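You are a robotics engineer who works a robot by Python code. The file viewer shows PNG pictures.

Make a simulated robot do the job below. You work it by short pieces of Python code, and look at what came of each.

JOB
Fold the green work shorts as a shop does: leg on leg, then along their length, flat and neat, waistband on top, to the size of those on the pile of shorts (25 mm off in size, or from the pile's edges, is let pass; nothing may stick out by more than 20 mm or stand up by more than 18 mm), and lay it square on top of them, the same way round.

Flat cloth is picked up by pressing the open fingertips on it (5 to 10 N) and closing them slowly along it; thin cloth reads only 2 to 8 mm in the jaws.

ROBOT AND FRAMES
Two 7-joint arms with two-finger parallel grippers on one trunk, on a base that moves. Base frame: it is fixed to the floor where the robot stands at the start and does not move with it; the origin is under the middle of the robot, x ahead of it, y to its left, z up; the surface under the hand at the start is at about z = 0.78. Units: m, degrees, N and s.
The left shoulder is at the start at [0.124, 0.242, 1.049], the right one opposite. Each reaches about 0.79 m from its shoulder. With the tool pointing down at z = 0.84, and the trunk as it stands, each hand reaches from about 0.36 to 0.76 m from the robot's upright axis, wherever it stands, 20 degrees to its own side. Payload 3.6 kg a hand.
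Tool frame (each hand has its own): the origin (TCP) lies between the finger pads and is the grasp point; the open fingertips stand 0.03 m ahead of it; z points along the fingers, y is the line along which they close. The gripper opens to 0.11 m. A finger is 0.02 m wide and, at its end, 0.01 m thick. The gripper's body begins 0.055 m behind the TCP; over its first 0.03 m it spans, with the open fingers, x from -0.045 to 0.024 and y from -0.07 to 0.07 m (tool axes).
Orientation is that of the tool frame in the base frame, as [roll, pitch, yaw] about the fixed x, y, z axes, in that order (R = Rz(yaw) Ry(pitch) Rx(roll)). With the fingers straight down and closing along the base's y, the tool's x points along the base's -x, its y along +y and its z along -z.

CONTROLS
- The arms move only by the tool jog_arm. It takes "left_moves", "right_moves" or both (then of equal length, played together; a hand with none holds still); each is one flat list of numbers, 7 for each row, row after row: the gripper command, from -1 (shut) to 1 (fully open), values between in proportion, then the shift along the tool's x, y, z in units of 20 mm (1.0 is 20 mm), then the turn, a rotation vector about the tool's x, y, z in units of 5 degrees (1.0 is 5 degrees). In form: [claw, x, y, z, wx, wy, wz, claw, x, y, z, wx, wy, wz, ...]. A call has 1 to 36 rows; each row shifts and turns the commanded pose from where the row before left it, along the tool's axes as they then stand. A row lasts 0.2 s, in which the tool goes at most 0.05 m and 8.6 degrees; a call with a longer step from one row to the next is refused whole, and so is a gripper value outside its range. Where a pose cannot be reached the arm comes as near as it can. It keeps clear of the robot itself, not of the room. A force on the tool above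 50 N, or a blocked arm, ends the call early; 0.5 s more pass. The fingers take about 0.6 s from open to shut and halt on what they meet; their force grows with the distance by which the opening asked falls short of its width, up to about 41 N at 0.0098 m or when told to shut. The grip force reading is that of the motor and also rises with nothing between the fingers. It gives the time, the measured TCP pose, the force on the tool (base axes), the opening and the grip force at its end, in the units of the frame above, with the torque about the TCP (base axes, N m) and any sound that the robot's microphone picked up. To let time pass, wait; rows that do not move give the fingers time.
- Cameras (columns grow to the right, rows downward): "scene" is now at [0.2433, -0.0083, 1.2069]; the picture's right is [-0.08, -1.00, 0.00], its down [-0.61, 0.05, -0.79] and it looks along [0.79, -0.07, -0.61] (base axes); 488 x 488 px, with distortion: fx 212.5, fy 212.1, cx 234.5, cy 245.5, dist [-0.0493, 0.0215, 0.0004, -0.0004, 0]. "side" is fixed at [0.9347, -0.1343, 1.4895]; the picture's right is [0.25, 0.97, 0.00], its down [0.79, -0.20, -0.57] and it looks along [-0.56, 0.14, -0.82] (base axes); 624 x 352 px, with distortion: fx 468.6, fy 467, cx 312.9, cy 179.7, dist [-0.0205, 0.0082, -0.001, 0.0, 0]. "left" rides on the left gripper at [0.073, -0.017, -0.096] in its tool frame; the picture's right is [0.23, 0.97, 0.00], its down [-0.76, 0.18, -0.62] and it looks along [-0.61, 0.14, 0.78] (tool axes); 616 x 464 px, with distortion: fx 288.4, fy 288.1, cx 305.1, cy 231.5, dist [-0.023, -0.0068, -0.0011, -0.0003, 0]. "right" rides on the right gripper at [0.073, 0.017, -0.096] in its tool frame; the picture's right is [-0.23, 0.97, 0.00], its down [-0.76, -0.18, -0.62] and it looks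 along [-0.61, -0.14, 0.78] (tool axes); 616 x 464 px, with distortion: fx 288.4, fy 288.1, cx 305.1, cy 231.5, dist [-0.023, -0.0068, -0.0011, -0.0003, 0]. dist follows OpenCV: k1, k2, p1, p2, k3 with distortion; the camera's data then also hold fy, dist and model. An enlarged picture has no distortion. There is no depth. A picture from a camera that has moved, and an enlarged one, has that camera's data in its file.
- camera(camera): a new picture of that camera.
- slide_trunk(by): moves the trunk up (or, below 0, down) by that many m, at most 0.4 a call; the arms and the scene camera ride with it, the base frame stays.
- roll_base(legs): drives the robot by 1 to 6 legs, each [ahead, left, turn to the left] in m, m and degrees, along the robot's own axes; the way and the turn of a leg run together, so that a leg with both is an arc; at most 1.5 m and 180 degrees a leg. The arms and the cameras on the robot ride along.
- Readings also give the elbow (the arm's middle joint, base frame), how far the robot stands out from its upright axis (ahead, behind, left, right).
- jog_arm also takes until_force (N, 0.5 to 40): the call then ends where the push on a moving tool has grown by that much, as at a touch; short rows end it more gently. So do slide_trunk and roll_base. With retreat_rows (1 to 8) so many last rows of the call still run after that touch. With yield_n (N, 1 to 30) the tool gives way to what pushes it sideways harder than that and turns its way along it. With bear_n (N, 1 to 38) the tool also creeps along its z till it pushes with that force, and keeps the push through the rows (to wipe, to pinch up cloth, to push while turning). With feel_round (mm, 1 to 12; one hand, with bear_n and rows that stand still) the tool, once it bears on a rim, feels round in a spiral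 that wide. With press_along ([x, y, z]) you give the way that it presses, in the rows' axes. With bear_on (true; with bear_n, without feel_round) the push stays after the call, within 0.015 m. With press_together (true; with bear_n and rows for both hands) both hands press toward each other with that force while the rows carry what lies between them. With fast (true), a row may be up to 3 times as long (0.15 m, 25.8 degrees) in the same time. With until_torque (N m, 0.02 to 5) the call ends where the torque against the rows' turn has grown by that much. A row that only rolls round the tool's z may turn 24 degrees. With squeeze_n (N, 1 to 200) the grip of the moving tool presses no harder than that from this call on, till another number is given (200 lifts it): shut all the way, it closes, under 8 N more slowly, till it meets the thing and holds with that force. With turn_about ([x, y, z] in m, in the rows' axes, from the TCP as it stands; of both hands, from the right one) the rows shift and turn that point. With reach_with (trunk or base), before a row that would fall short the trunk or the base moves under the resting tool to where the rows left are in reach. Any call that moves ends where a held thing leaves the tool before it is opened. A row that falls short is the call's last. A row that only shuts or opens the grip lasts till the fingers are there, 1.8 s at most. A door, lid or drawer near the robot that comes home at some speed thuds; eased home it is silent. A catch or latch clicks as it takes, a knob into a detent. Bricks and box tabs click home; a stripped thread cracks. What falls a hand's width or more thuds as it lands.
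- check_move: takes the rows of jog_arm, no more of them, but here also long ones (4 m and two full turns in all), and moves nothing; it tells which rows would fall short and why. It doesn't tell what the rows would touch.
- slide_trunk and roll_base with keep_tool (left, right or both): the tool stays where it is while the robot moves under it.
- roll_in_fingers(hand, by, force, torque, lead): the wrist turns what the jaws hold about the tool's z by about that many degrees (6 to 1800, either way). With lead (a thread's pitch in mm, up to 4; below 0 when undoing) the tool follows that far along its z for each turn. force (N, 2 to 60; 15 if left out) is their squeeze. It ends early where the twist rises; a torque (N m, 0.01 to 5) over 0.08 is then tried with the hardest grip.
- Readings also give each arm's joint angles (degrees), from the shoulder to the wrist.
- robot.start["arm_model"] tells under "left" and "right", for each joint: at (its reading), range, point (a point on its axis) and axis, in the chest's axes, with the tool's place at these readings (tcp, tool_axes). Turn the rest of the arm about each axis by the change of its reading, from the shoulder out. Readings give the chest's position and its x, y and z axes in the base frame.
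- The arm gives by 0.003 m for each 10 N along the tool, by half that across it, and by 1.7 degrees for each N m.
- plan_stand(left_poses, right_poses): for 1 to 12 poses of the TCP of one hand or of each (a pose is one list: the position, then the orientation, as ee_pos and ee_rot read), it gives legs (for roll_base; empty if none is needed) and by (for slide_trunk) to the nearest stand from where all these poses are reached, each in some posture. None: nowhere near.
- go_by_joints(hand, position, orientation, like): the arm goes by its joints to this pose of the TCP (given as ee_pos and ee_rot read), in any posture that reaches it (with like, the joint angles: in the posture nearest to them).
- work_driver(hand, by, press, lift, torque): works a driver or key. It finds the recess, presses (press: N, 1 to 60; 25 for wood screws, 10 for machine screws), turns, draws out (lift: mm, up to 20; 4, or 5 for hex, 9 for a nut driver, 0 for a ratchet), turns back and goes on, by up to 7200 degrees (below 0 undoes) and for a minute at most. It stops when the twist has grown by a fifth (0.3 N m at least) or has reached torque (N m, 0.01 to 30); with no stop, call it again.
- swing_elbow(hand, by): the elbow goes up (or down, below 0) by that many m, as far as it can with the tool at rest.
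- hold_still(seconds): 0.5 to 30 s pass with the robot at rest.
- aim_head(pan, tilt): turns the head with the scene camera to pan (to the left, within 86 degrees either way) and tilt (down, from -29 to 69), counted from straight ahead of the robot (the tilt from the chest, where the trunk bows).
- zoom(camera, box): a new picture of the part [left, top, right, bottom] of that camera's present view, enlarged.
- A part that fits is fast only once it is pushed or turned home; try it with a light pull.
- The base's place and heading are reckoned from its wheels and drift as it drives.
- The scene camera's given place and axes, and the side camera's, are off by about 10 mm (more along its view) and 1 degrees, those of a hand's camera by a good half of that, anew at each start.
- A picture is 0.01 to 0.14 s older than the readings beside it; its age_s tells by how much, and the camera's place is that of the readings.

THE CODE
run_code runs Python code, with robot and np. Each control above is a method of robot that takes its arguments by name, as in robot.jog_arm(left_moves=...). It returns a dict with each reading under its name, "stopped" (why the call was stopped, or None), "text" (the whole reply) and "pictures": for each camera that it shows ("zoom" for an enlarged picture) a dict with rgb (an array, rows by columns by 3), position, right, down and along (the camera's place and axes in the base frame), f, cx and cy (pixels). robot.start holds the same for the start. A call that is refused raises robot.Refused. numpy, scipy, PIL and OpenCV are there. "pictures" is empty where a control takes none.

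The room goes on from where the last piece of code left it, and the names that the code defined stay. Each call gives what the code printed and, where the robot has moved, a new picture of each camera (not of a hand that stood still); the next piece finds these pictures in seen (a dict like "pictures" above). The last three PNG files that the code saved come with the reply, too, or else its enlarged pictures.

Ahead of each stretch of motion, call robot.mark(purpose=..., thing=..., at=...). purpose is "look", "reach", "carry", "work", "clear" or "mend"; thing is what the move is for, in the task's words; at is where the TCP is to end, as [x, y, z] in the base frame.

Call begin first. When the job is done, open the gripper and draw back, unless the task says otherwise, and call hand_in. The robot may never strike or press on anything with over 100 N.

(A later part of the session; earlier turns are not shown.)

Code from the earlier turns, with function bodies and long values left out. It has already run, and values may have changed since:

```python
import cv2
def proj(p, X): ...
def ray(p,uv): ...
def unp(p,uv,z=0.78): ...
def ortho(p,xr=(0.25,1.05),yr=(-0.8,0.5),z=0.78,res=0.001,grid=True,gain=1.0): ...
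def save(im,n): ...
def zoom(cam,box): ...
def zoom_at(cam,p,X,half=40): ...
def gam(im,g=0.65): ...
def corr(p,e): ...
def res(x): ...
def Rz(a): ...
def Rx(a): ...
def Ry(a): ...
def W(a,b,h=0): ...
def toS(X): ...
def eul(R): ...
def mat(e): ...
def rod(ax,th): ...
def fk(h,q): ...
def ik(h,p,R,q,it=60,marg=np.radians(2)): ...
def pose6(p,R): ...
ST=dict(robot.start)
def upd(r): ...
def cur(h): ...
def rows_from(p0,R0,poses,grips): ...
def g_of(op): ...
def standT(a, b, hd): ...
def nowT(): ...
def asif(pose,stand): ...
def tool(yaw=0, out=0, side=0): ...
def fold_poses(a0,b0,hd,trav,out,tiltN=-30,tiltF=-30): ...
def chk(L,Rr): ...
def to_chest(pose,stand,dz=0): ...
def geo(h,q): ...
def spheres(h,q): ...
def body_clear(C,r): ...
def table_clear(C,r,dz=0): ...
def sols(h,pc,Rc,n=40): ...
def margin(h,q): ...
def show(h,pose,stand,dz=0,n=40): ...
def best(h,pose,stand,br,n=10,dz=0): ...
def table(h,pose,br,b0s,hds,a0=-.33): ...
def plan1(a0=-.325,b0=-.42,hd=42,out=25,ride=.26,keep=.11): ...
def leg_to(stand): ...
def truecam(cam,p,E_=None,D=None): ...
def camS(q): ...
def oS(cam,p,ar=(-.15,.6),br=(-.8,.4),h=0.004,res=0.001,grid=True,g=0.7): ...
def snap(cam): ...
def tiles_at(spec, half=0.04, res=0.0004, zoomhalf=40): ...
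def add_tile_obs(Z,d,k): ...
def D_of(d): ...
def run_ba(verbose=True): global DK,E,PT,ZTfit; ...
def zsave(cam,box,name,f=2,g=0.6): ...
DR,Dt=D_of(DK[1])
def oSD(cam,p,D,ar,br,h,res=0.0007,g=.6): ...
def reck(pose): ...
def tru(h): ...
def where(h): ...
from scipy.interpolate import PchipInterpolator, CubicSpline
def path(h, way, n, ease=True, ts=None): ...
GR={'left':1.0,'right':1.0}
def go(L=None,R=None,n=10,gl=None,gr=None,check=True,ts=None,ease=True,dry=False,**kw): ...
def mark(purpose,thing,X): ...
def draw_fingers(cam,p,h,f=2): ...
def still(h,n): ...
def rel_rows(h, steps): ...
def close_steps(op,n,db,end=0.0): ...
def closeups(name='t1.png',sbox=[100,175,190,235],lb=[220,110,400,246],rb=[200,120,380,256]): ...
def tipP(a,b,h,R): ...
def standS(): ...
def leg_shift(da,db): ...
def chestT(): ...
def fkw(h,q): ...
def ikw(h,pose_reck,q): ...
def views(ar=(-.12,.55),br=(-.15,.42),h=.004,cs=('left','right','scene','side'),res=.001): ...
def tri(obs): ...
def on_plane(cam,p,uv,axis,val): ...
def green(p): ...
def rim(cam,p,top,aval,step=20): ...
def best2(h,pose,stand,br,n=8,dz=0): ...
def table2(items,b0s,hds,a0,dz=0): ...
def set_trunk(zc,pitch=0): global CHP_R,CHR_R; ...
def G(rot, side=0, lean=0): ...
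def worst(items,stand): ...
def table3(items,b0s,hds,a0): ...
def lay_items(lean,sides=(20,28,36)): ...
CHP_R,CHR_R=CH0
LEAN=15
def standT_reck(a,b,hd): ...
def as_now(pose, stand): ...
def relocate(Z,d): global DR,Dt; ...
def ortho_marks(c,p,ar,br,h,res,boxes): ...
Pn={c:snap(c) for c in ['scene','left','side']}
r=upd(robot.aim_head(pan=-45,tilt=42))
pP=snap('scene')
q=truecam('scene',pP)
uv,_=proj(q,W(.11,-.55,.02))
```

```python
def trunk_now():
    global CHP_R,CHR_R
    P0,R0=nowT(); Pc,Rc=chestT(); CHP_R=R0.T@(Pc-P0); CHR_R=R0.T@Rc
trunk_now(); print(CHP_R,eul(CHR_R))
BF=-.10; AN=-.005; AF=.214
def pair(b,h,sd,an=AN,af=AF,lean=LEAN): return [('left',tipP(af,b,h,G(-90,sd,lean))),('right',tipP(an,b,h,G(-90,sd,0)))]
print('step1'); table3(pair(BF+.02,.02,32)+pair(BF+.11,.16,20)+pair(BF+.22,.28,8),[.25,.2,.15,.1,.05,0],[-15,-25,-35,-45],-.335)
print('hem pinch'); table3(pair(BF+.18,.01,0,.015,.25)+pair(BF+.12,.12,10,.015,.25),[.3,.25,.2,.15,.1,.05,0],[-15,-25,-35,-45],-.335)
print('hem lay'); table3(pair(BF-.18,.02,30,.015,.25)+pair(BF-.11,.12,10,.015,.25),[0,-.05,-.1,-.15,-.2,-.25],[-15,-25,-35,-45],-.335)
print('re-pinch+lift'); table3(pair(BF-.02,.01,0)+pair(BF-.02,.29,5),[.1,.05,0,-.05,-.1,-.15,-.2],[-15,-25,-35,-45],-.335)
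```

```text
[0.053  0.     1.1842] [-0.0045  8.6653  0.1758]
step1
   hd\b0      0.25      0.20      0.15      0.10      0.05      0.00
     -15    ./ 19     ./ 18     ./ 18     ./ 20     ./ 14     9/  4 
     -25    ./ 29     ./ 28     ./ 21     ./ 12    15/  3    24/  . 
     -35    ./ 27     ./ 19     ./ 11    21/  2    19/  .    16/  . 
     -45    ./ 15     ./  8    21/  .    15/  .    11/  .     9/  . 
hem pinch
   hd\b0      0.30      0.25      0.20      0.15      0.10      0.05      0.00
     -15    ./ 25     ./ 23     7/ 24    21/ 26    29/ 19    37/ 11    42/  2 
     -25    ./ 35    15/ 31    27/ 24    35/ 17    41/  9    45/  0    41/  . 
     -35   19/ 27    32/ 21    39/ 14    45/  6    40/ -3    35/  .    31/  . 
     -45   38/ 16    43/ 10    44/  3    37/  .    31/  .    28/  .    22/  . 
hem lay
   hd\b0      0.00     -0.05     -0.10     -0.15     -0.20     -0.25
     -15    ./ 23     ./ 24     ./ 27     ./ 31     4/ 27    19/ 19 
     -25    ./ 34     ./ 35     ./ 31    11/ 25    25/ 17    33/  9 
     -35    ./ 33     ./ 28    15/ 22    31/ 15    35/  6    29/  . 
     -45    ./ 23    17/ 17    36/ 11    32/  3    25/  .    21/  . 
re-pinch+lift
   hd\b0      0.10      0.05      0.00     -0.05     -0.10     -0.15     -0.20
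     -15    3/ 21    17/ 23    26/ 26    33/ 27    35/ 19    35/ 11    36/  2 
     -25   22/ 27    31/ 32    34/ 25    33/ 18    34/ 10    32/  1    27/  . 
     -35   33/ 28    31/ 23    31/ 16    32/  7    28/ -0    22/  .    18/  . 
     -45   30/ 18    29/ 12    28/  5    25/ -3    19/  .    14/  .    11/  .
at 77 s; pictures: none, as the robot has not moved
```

```python
def tnow():
    P0,R0=nowT(); return DR@P0+Dt,DR@R0
def chk_seq(seq):
    # seq: list of (stand, left true pose, right true pose); tested as poses relative to the robot
    L=[reck(as_now(l,s)) for s,l,r_ in seq]; Rr=[reck(as_now(r_,s)) for s,l,r_ in seq]
    return chk(L,Rr)['text']
def PP(b,h,sd,an,af,rot=-90): return tipP(af,b,h,G(rot,sd,LEAN)),tipP(an,b,h,G(rot,sd,0))
sN=tnow()
for dl,b0,H in [(0.02,.045,-25),(0.02,.02,-22),(0.035,.02,-25),(0.035,0.0,-22),(0.01,.03,-22)]:
    an,af=-.005+dl,.214+dl; s=standT(-.335,b0,H)
    seq=[(sN,tipP(.2035,.252,.285,G(0,0,LEAN)),tipP(.203,.0326,.285,G(0,0,0)))]
    seq+=[(s,*PP(BF+.21,.285,5,an,af)),(s,*PP(BF+.16,.22,12,an,af)),(s,*PP(BF+.10,.15,18,an,af)),(s,*PP(BF+.02,.025,27,an,af)),(s,*PP(BF,.08,27,an,af))]
    print(dl,b0,H,chk_seq(seq)); 
    print('   mine',worst([(h,p) for st,l,r_ in seq[1:] for h,p in(('left',l),('right',r_))],s))
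```

```text
0.02 0.045 -25 every row is in reach
   mine [np.float64(19.839870605737296), -99]
0.02 0.02 -22 every row is in reach
   mine [np.float64(20.237023258683106), -99]
0.035 0.02 -25 right hand would fall short: row 2 (row 2: joint 2 at its end (1 is at the shoulder); short by 0.024 m and 4.0 degrees; another posture of the arm reaches the last pose; with reach_with the robot looks for a place from which the rows are in reach)
   mine [np.float64(24.021461016559826), -99]
0.035 0.0 -22 right hand would fall short: row 2 (row 2: joint 2 at its end (1 is at the shoulder); short by 0.027 m and 4.0 degrees; another posture of the arm reaches the last pose; with reach_with the robot looks for a place from which the rows are in reach)
   mine [np.float64(23.37091060764117), -99]
0.01 0.03 -22 every row is in reach
   mine [np.float64(18.765546373788865), np.float64(1.9999999999999996)]
at 77 s; pictures: scene, side
```

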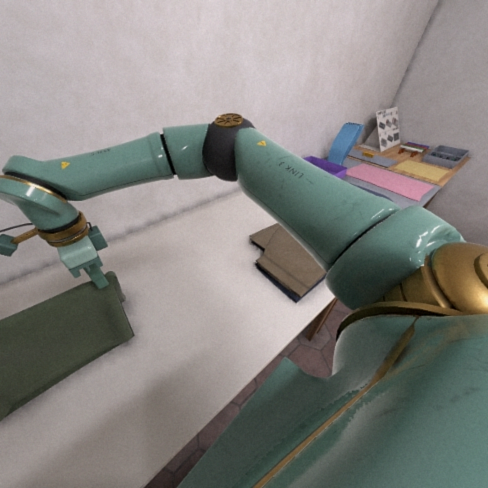

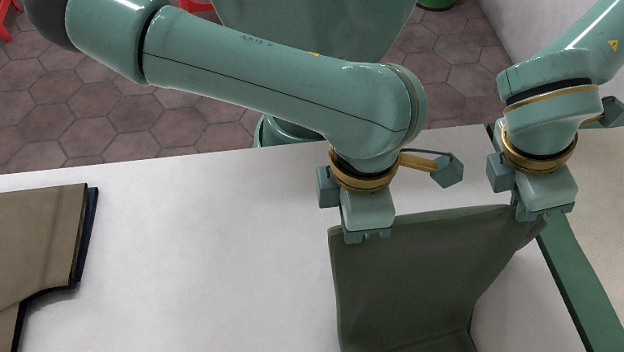

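```python
for dl in [0.01,0.03]:
  for sd in [(25,25,22),(32,27,20)]:
    an,af=-.005+dl,.214+dl
    it=pair(BF+.02,.025,sd[2],an,af)+pair(BF+.14,.16,sd[1],an,af)+pair(BF+.26,.275,sd[0],an,af)
    print(dl,sd); table3(it,[.15,.12,.09,.06,.03],[-15,-22,-30],-.335)
```

```text
0.01 (25, 25, 22)
   hd\b0      0.15      0.12      0.09      0.06      0.03
     -15    ./ 21     ./ 22     ./ 24     0/ 19    11/ 14 
     -22    ./ 28     ./ 22     7/ 17    17/ 11    23/  6 
     -30    ./ 19    16/ 13    24/  9    26/  3    24/  . 
0.01 (32, 27, 20)
   hd\b0      0.15      0.12      0.09      0.06      0.03
     -15    ./ 21     ./ 22     ./ 24     4/ 23    13/ 18 
     -22    ./ 28     ./ 26    10/ 21    19/ 16    18/ 11 
     -30   -0/ 22    19/ 18    17/ 12    23/  7    23/  2 
0.03 (25, 25, 22)
   hd\b0      0.15      0.12      0.09      0.06      0.03
     -15    ./ 26     ./ 27     ./ 24     ./ 18     8/ 13 
     -22    ./ 26     ./ 21     ./ 16    15/ 10    22/  5 
     -30    ./ 17     9/ 12    22/  7    27/  2    25/  . 
0.03 (32, 27, 20)
   hd\b0      0.15      0.12      0.09      0.06      0.03
     -15    ./ 26     ./ 27     ./ 28     ./ 23    11/ 17 
     -22    ./ 28     ./ 25     2/ 20    17/ 15    23/  8 
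     -30    ./ 21    15/ 16    24/ 11    24/  5    16/  .
at 77 s; pictures: none, as the robot has not moved
```

```python
HALF=0.1097
def GP(ca,cb,h,rot,sd,half=None,lean=None):
    half=HALF if half is None else half; lean=LEAN if lean is None else lean
    s=Rz(rot)@np.array([0,1.,0])
    return tipP(ca+half*s[0],cb+half*s[1],h,G(rot,sd,lean)),tipP(ca-half*s[0],cb-half*s[1],h+0.003,G(rot,sd,0))
def gpath(keys,n,ts=None,**kw):
    K=np.array(keys,float)
    if ts is None:
        d=np.linalg.norm(np.diff(K[:,:3],axis=0),axis=1)+0.002*np.abs(np.diff(K[:,3]))+0.001*np.abs(np.diff(K[:,4])); ts=np.r_[0,np.cumsum(d)]/d.sum()
    u=np.arange(1,n+1)/n; u=0.4*u+0.6*(0.5-0.5*np.cos(np.pi*u))
    P=[GP(*k,**kw) for k in PchipInterpolator(ts,K)(np.clip(u,0,1))]
    return [p[0] for p in P],[p[1] for p in P]
def go_rows(L,R,gl=None,gr=None,dry=False,**kw):
    a=dict(left_moves=rows_from(*cur('left'),[reck(p) for p in L],GR['left'] if gl is None else gl),right_moves=rows_from(*cur('right'),[reck(p) for p in R],GR['right'] if gr is None else gr))
    t=robot.check_move(**a)['text']
    if dry or 'every row' not in t: print('NOT MOVED:',t); return None
    r=upd(robot.jog_arm(**a,**kw))
    if gl is not None: GR['left']=gl[-1]
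    if gr is not None: GR['right']=gr[-1]
    print('stopped:',r['stopped'],'t',r['t'])
    for h in['left','right']: print(where(h))
    return r
CA=.1145; s4=(-.335,.06,-23)
st,hd=standS(); dH=hd-s4[2]
cA=st+(Rz(dH)@np.array([CA-s4[0],BF+.26-s4[1],0]))[:2]; print(cA,-90+dH)
L,Rr=gpath([(.203,.1424,.19,0,0),(.195,.15,.275,-4,0),(.125,.25,.297,-32,14),(cA[0],cA[1],.295,-90+dH,30)],20)
mark('mend','turn the strip of green shorts over, so that its fold matches the pile',W(CA+HALF,BF+.02,.05))
r=go_rows(L,Rr)
if r and r['stopped'] is None:
    leg=leg_to(standT_reck(*s4)); print(leg)
    r=upd(robot.roll_base(legs=[leg])); print(r['stopped'],r['text'].split('\n')[-1],standS())
    r=upd(robot.aim_head(pan=17,tilt=50))
    for h in['left','right']: print(where(h))
```

```text
[0.0179 0.3432] -62.209674965509734
stopped: None t 81.4
left: S=[0.1155 0.3776 0.3209] tip=[0.1156 0.3942 0.2959] z=[ 0.005  0.55  -0.835] y=[ 0.405 -0.764 -0.502] open=0.0074 gripF=9.1 F=[-0.4, -0.7, -1.0] q=[129.0, 40.0, -114.7, 107.1, 143.0, -136.7, -50.7]
right: S=[-0.0724  0.2786  0.3258] tip=[-0.0794  0.2917  0.2998] z=[-0.235  0.439 -0.867] y=[ 0.406 -0.766 -0.498] open=0.007 gripF=21.2 F=[0.9, 1.1, -1.8] q=[100.2, -11.5, -75.0, 95.3, -110.2, 88.9, 58.3]
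[-0.0043, 0.0145, -27.79]
None head pan, tilt: [-45.1, 42.0] (array([-0.3384,  0.0588]), np.float64(-23.90967496550973))
left: S=[0.2185 0.1352 0.321 ] tip=[0.2266 0.1496 0.296 ] z=[ 0.269  0.48  -0.835] y=[-0.013 -0.865 -0.502] open=0.007 gripF=9.1 F=[-0.5, -0.3, -1.0] q=[129.0, 40.1, -114.7, 107.1, 143.0, -136.7, -50.6]
right: S=[0.0065 0.1382 0.3255] tip=[0.0066 0.1532 0.2995] z=[ 0.006  0.5   -0.866] y=[-0.013 -0.866 -0.5  ] open=0.007 gripF=19.8 F=[1.5, 0.3, -1.7] q=[100.1, -11.5, -75.0, 95.3, -110.2, 88.9, 58.2]
at 86 s; pictures: scene, right, left, side
```

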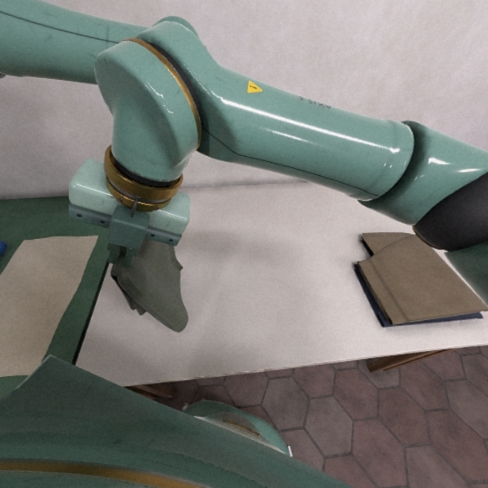

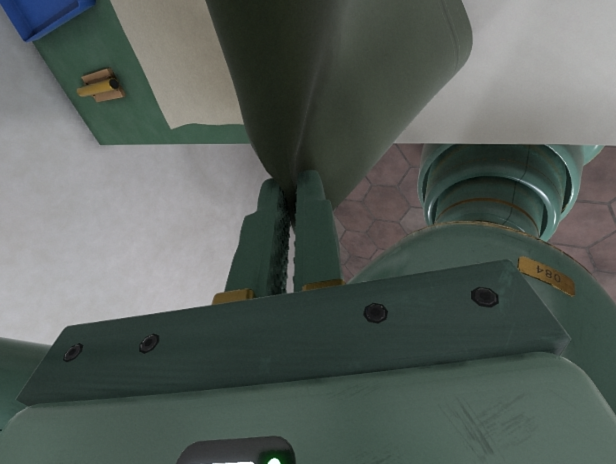

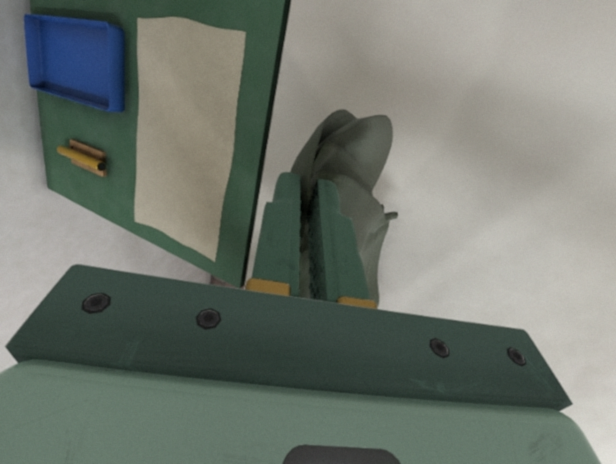

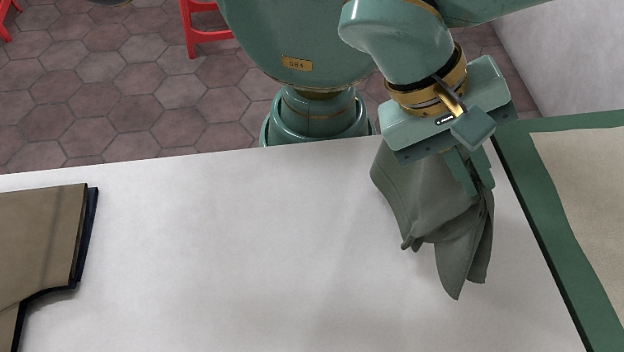

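```python
a=zoom('side',[340,120,520,310]); b=zoom('scene',[80,200,220,340])
save(np.hstack([cv2.resize(gam(a['rgb'],.5),(1240,int(1240*a['rgb'].shape[0]/a['rgb'].shape[1])),interpolation=cv2.INTER_CUBIC)]),'z0.png')
save(cv2.resize(gam(b['rgb'],.5),None,fx=2,fy=2,interpolation=cv2.INTER_CUBIC),'z1.png')
a=zoom('left',[230,90,450,256]); b=zoom('right',[170,0,490,241])
save(np.hstack([gam(a['rgb'],.5),gam(b['rgb'],.5)]),'z2.png')
pPile=zoom('scene',[345,210,488,353]); pPileFull=snap('scene'); Dpile=(DR.copy(),Dt.copy())
```

```text
at 86 s; pictures: z0.png, z1.png, z2.png
```

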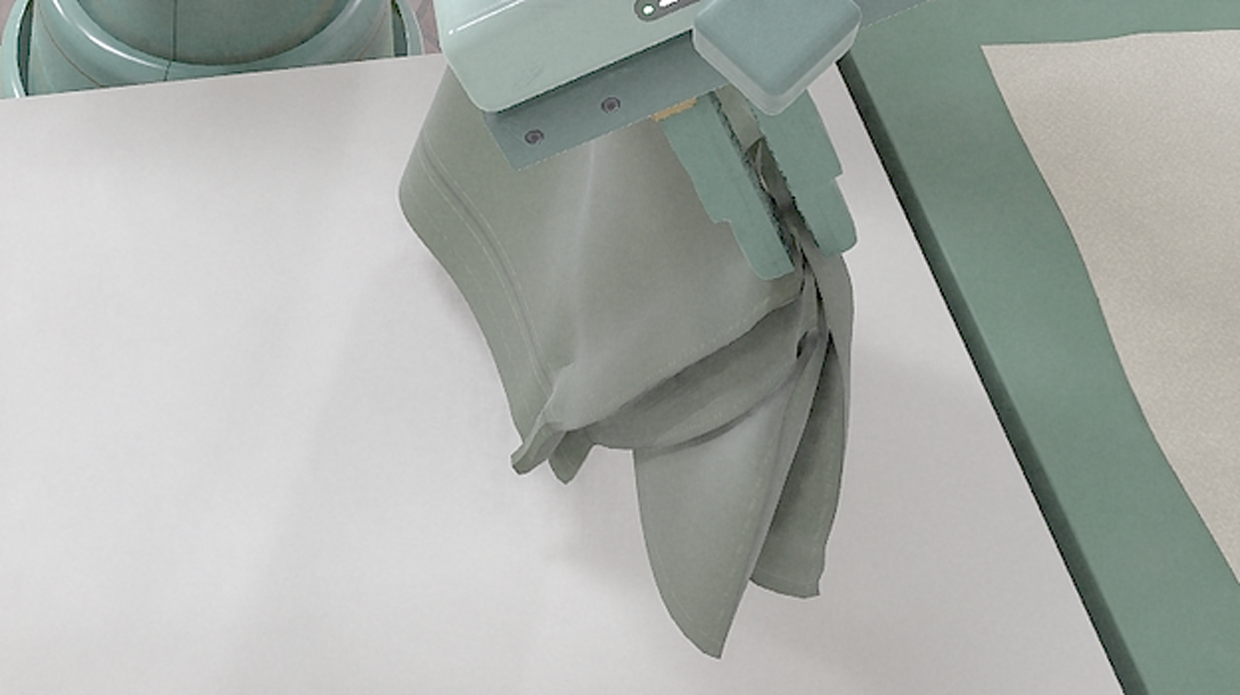

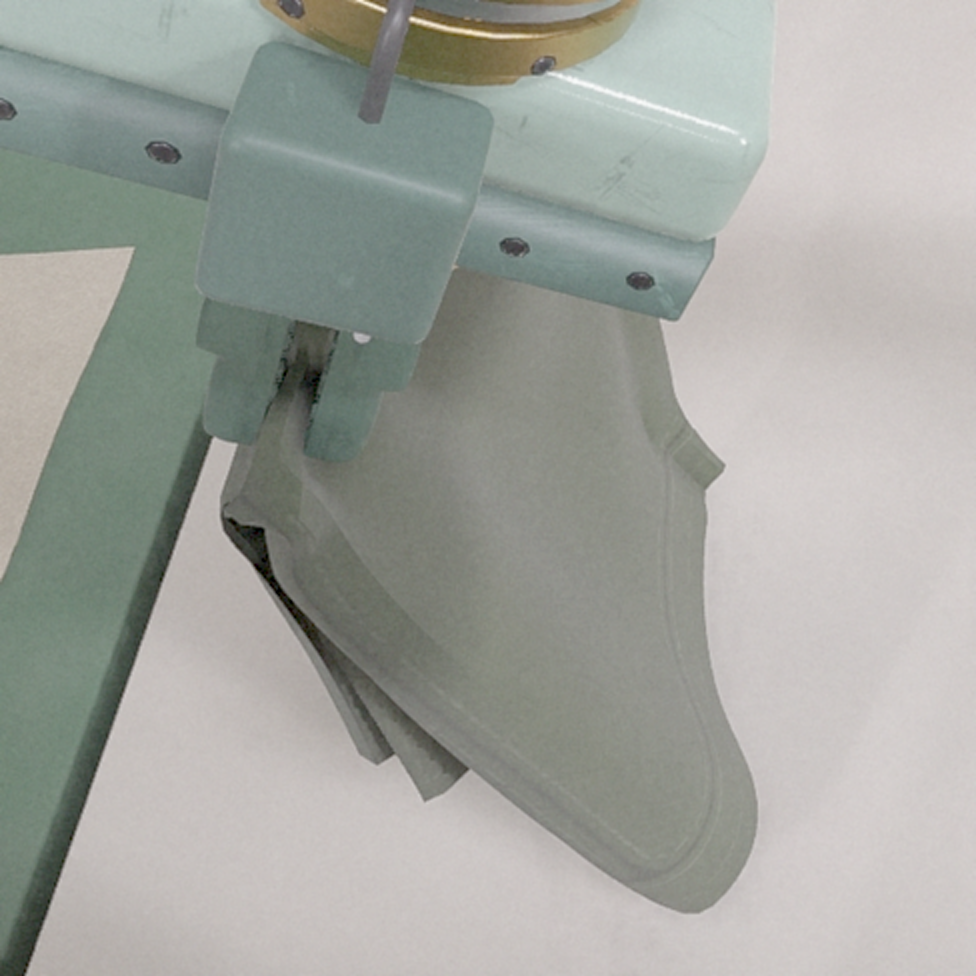

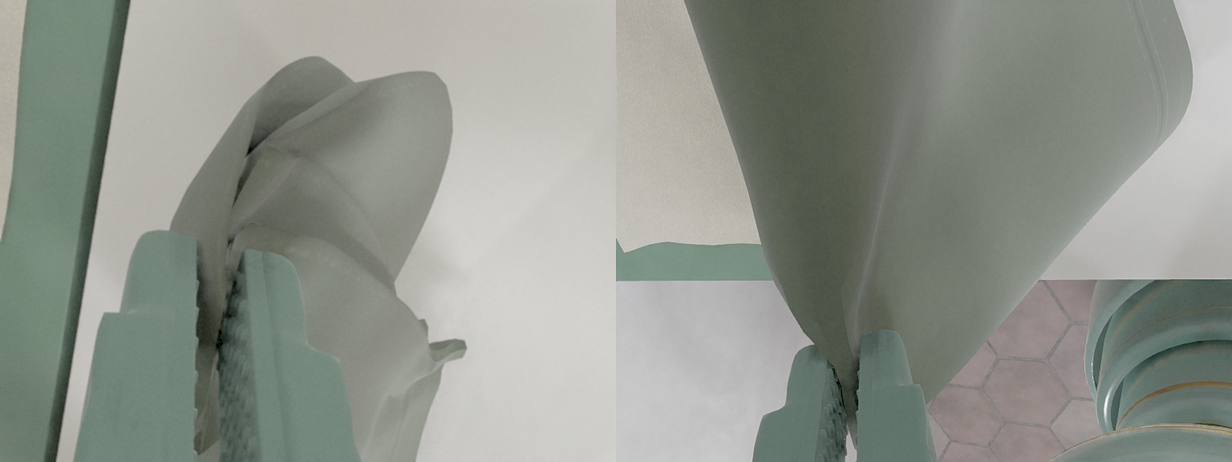

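```python
sa=zoom('side',[340,120,520,310]); sb=zoom('scene',[80,200,220,340]); f=1240/624
print('tab',tri([('side',sa,np.array((514,462))/f),('scene',sb,np.array((722,467))/2)]))
sr=zoom('right',[170,0,490,241])
print('waist fold corner',tri([('side',sa,np.array((400,200))/f),('scene',sb,np.array((745,860))/2),('right',sr,np.array((1192-616,85)))]))
for nm,uv in [('inner hem outer',(718,657)),('outer hem outer',(818,595)),('inner tab',(566,483))]:
    print(nm,[on_plane('side',sa,np.array([uv])/f,0,a_)[0] for a_ in (.24,.27,.30)])
for nm,uv in [('hem inner1',(428,798)),('hem inner2',(380,762))]:
    print(nm,[on_plane('scene',sb,np.array([uv])/2,0,a_)[0] for a_ in (0,.02,.04)])
save(oS('scene',pPile,(-.12,.32),(-.78,-.33),.024,.0005,True,.6),'t1.png')
save(cv2.resize(gam(pPile['rgb'],.6),None,fx=2,fy=2,interpolation=cv2.INTER_CUBIC),'t2.png')
```

```text
tab (array([0.1669, 0.122 , 0.0434]), np.float64(0.004856434123182293))
waist fold corner (array([0.0108, 0.1063, 0.0239]), np.float64(0.004121386156243524))
inner hem outer [array([ 0.24  ,  0.2125, -0.0254]), array([0.27  , 0.1793, 0.0666]), array([0.3   , 0.1462, 0.1586])]
outer hem outer [array([0.24  , 0.2393, 0.0368]), array([0.27  , 0.2028, 0.121 ]), array([0.3   , 0.1663, 0.2052])]
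inner tab [array([0.24  , 0.1065, 0.178 ]), array([0.27  , 0.0867, 0.2445]), array([0.3   , 0.0668, 0.311 ])]
hem inner1 [array([0.    , 0.1799, 0.1248]), array([0.02  , 0.1981, 0.0797]), array([0.04  , 0.2163, 0.0346])]
hem inner2 [array([0.    , 0.1841, 0.1517]), array([0.02  , 0.2027, 0.1095]), array([0.04  , 0.2214, 0.0673])]
at 86 s; pictures: t1.png, t2.png
```

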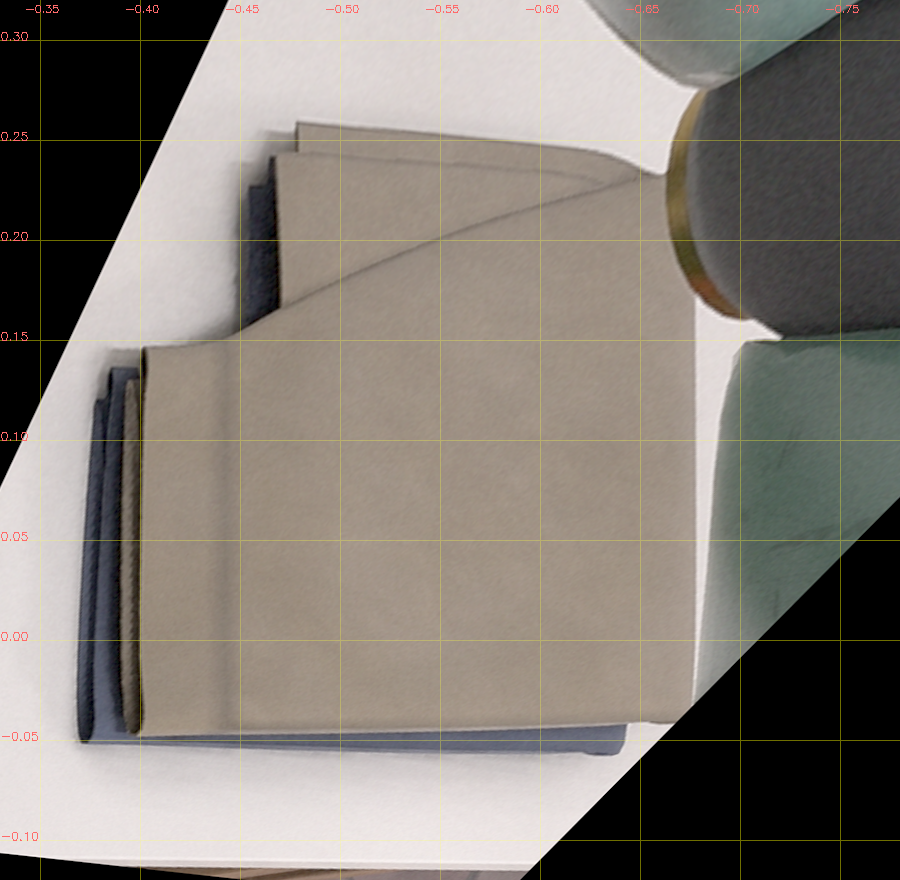

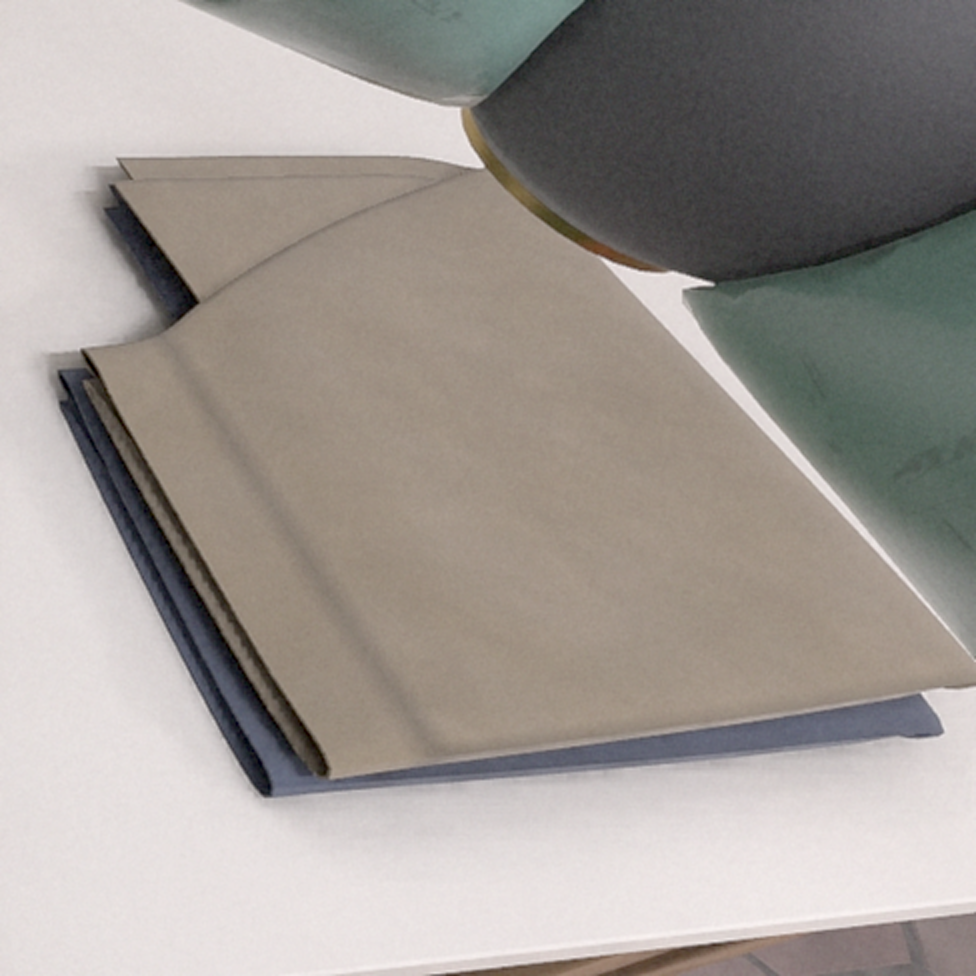

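```python
HALF=0.1075; CA=.1166
L,Rr=gpath([(CA,.1514,.296,-90.9,30),(CA,.166,.28,-90.5,29),(CA,.168,.262,-90,28)],5)
r=go_rows(L,Rr)
if r and r['stopped'] is None:
    r=upd(robot.roll_base(legs=[leg_shift(0,-.085)])); print(r['stopped'],standS())
    for h in['left','right']: print(where(h))
    sa=zsave('side',[280,110,520,310],'z0.png',g=.5); sb=zsave('scene',[80,200,240,360],'z1.png',g=.5)
```

```text
stopped: None t 87.4
left: S=[0.2159 0.1547 0.2877] tip=[0.2236 0.1685 0.2622] z=[ 0.258  0.459 -0.85 ] y=[ 0.003 -0.88  -0.475] open=0.007 gripF=9.0 F=[-0.2, -0.5, -0.7] q=[124.7, 45.3, -113.9, 111.4, 136.5, -133.6, -50.4]
right: S=[0.0089 0.1541 0.2917] tip=[0.0089 0.1682 0.2652] z=[-0.001  0.471 -0.882] y=[-0.003 -0.882 -0.471] open=0.007 gripF=20.0 F=[0.9, 0.9, -1.6] q=[98.2, -14.6, -79.2, 92.5, -111.9, 86.8, 57.9]
None (array([-0.3356, -0.0235]), np.float64(-23.80967496550973))
left: S=[0.2174 0.0718 0.2872] tip=[0.2251 0.0854 0.2616] z=[ 0.257  0.454 -0.853] y=[ 0.002 -0.883 -0.469] open=0.007 gripF=8.3 F=[-0.2, -0.3, -1.0] q=[124.5, 45.4, -113.7, 111.3, 136.3, -133.4, -50.5]
right: S=[0.0102 0.0711 0.2914] tip=[0.0102 0.0852 0.2649] z=[-0.001  0.469 -0.883] y=[-0.001 -0.883 -0.469] open=0.007 gripF=20.0 F=[0.9, 0.8, -1.6] q=[98.2, -14.6, -79.2, 92.6, -111.9, 86.8, 57.9]
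at 91 s; pictures: scene, right, left, side, z0.png, z1.png
```

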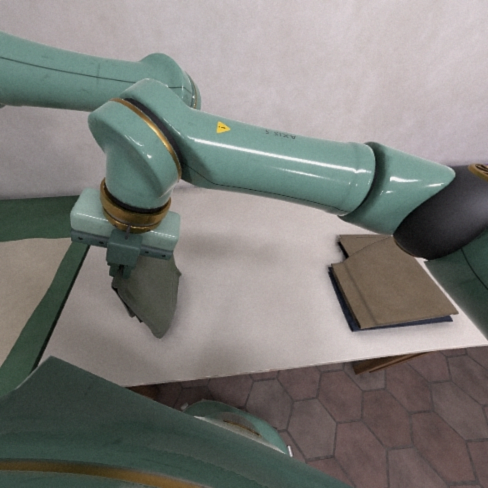

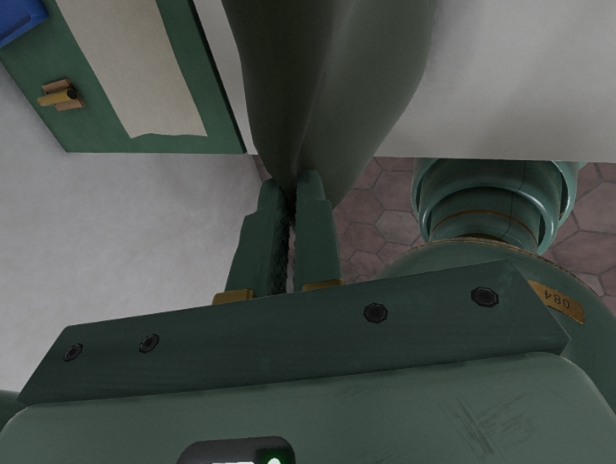

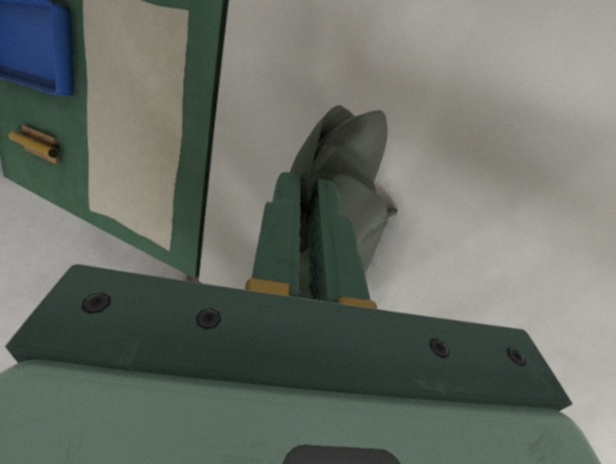

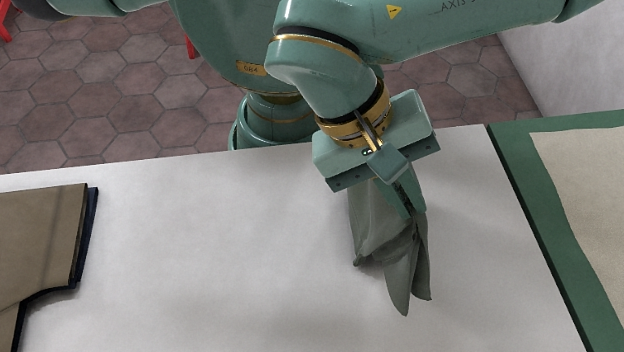

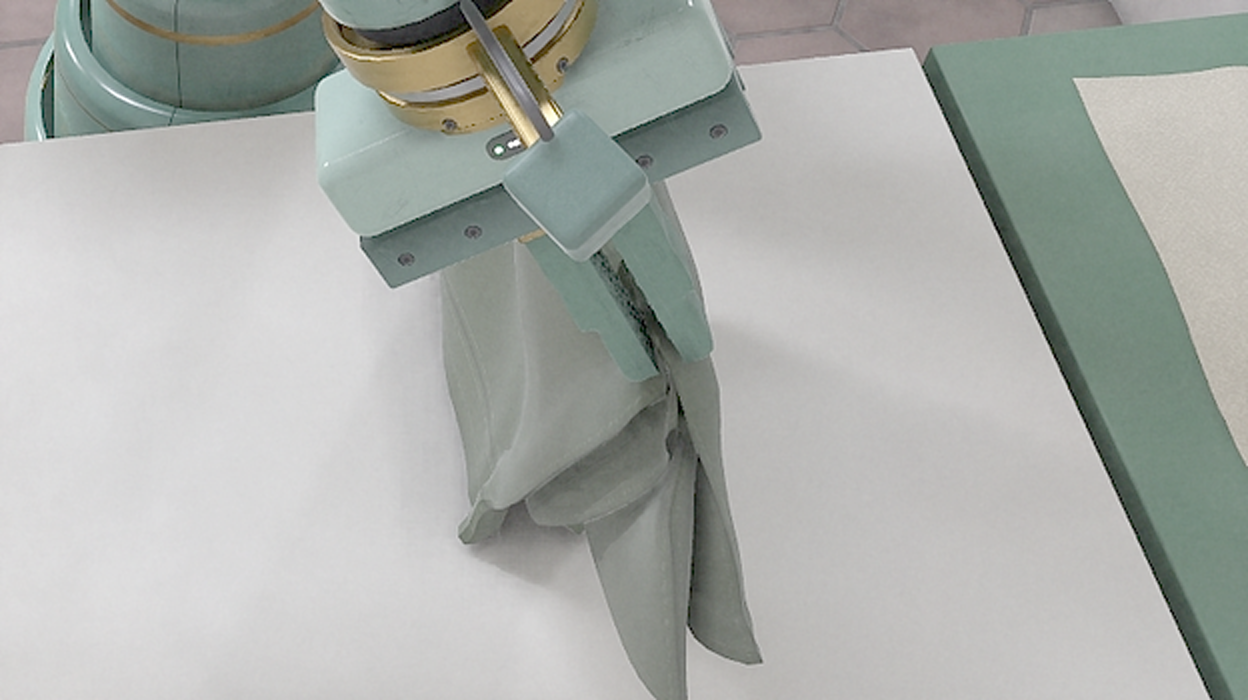

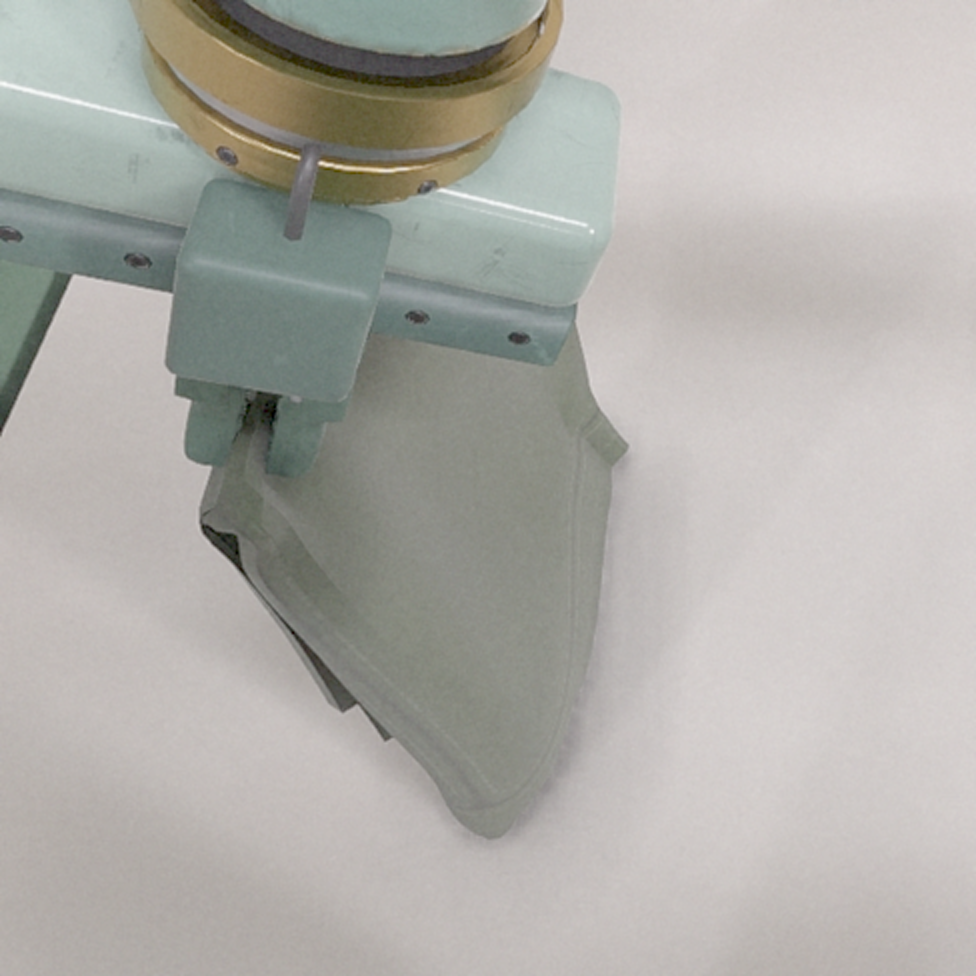

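```python
L,Rr=gpath([(CA,.085,.262,-90,28),(CA,.05,.244,-90,27),(CA,.0,.195,-90,26)],7)
r=go_rows(L,Rr)
sa=zsave('side',[220,110,460,330],'z0.png',g=.5); sb=zsave('scene',[90,200,270,380],'z1.png',g=.5)
```

```text
stopped: None t 93.9
left: S=[ 0.2166 -0.013   0.2206] tip=[ 0.2243 -0.0001  0.1946] z=[ 0.257  0.43  -0.866] y=[ 0.001 -0.896 -0.445] open=0.007 gripF=8.5 F=[-0.4, -0.2, -0.8] q=[112.2, 31.3, -110.9, 100.8, 128.1, -125.4, -48.7]
right: S=[ 0.009  -0.0138  0.2244] tip=[ 0.009  -0.0005  0.1975] z=[-0.001  0.442 -0.897] y=[-0.001 -0.897 -0.442] open=0.007 gripF=20.2 F=[0.7, 0.7, -1.1] q=[92.0, 0.4, -85.5, 104.7, -114.5, 83.2, 55.5]
at 94 s; pictures: scene, right, left, side, z0.png, z1.png
```

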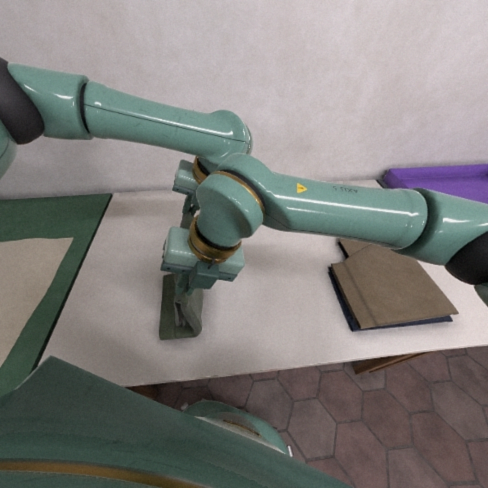

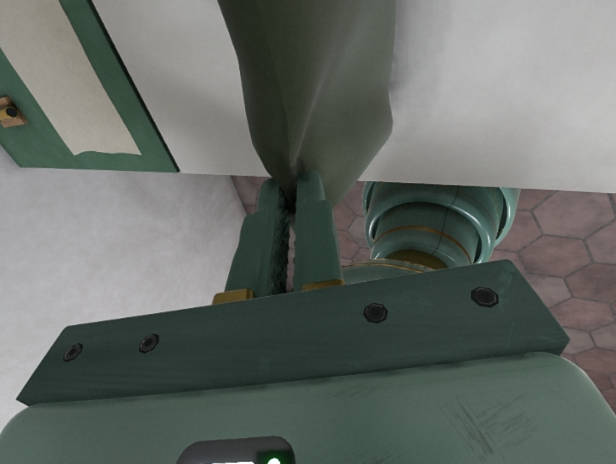

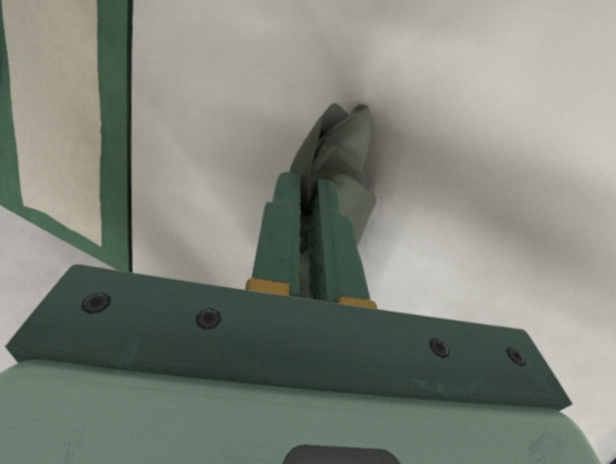

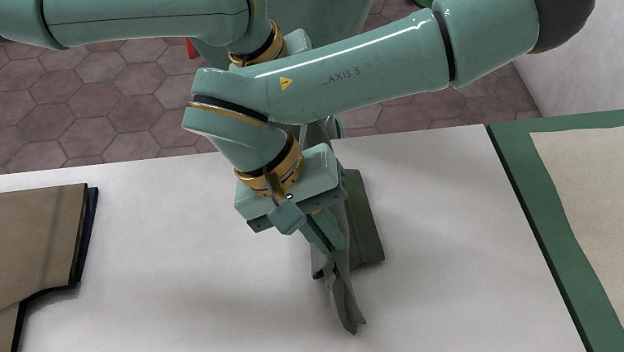

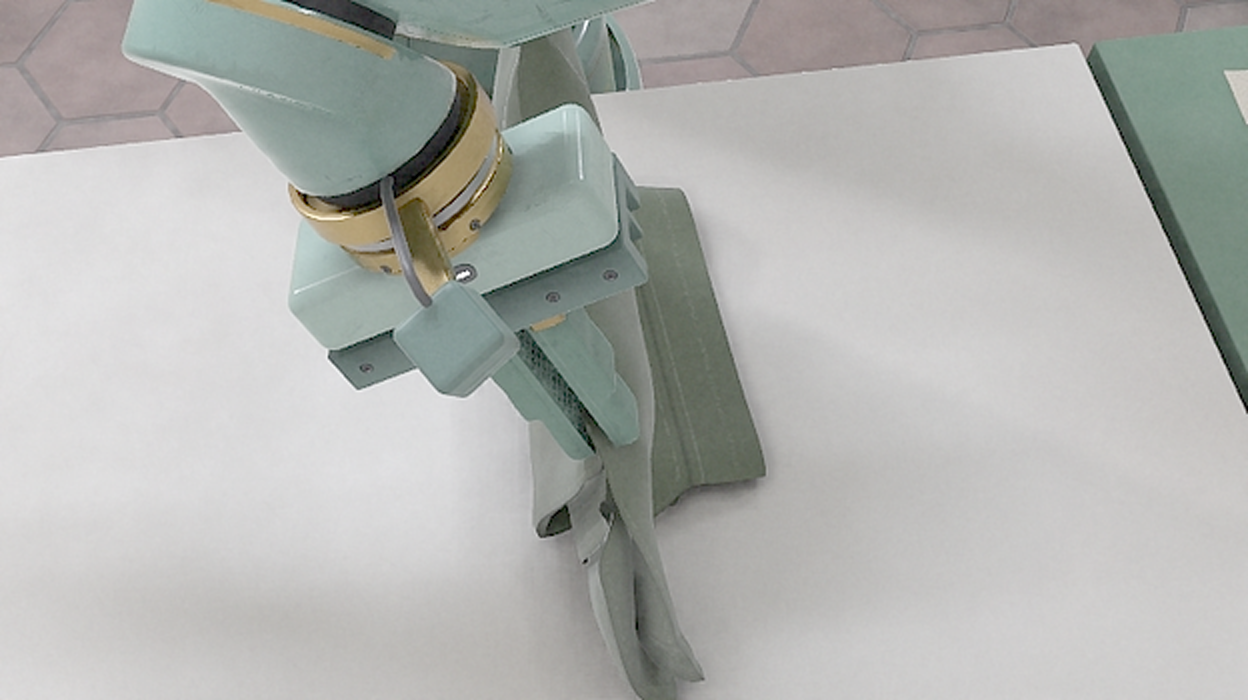

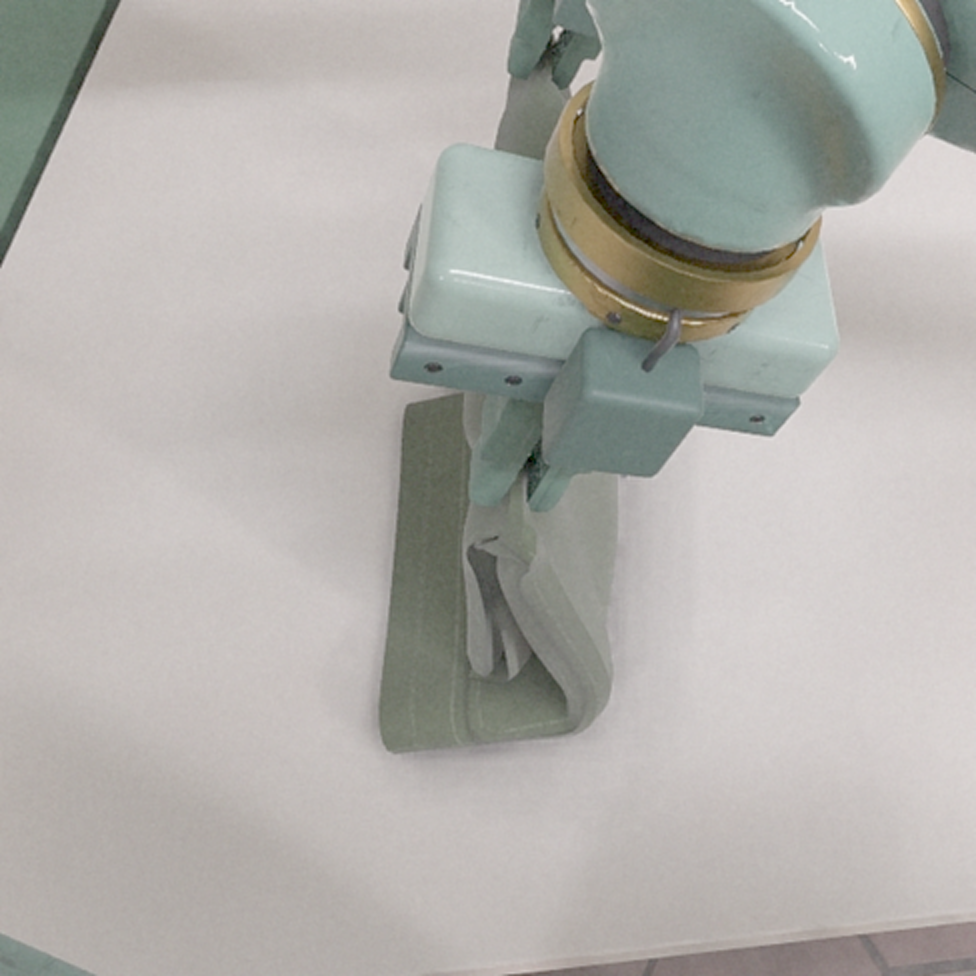

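```python
trunk_now()
print(worst(list(zip(['left','right'],GP(CA,-.172,.025,-90,20))),tnow()))
L,Rr=gpath([(CA,.0,.195,-90,26),(CA,-.05,.17,-90,24),(CA,-.12,.10,-90,21),(CA,-.170,.026,-90,20)],11)
r=go_rows(L,Rr)
sa=zsave('side',[150,110,450,330],'z0.png',g=.5); sb=zsave('scene',[130,190,330,390],'z1.png',g=.5)
```

```text
[np.float64(20.087829351221572), np.float64(37.995315886595705)]
stopped: None t 97.1
left: S=[ 0.2155 -0.1809  0.0554] tip=[ 0.2233 -0.1711  0.0281] z=[ 0.261  0.325 -0.909] y=[-0.005 -0.941 -0.338] open=0.007 gripF=8.0 F=[-0.1, 0.1, 0.0] q=[85.5, 0.3, -104.1, 55.8, 103.0, -107.2, -64.1]
right: S=[ 0.0086 -0.1801  0.0582] tip=[ 0.0087 -0.1699  0.03  ] z=[ 0.003  0.342 -0.94 ] y=[-0.003 -0.94  -0.342] open=0.007 gripF=19.7 F=[1.2, 1.0, -0.4] q=[80.3, 24.0, -99.7, 106.0, -120.8, 72.1, 38.3]
at 97 s; pictures: scene, right, left, side, z0.png, z1.png
```

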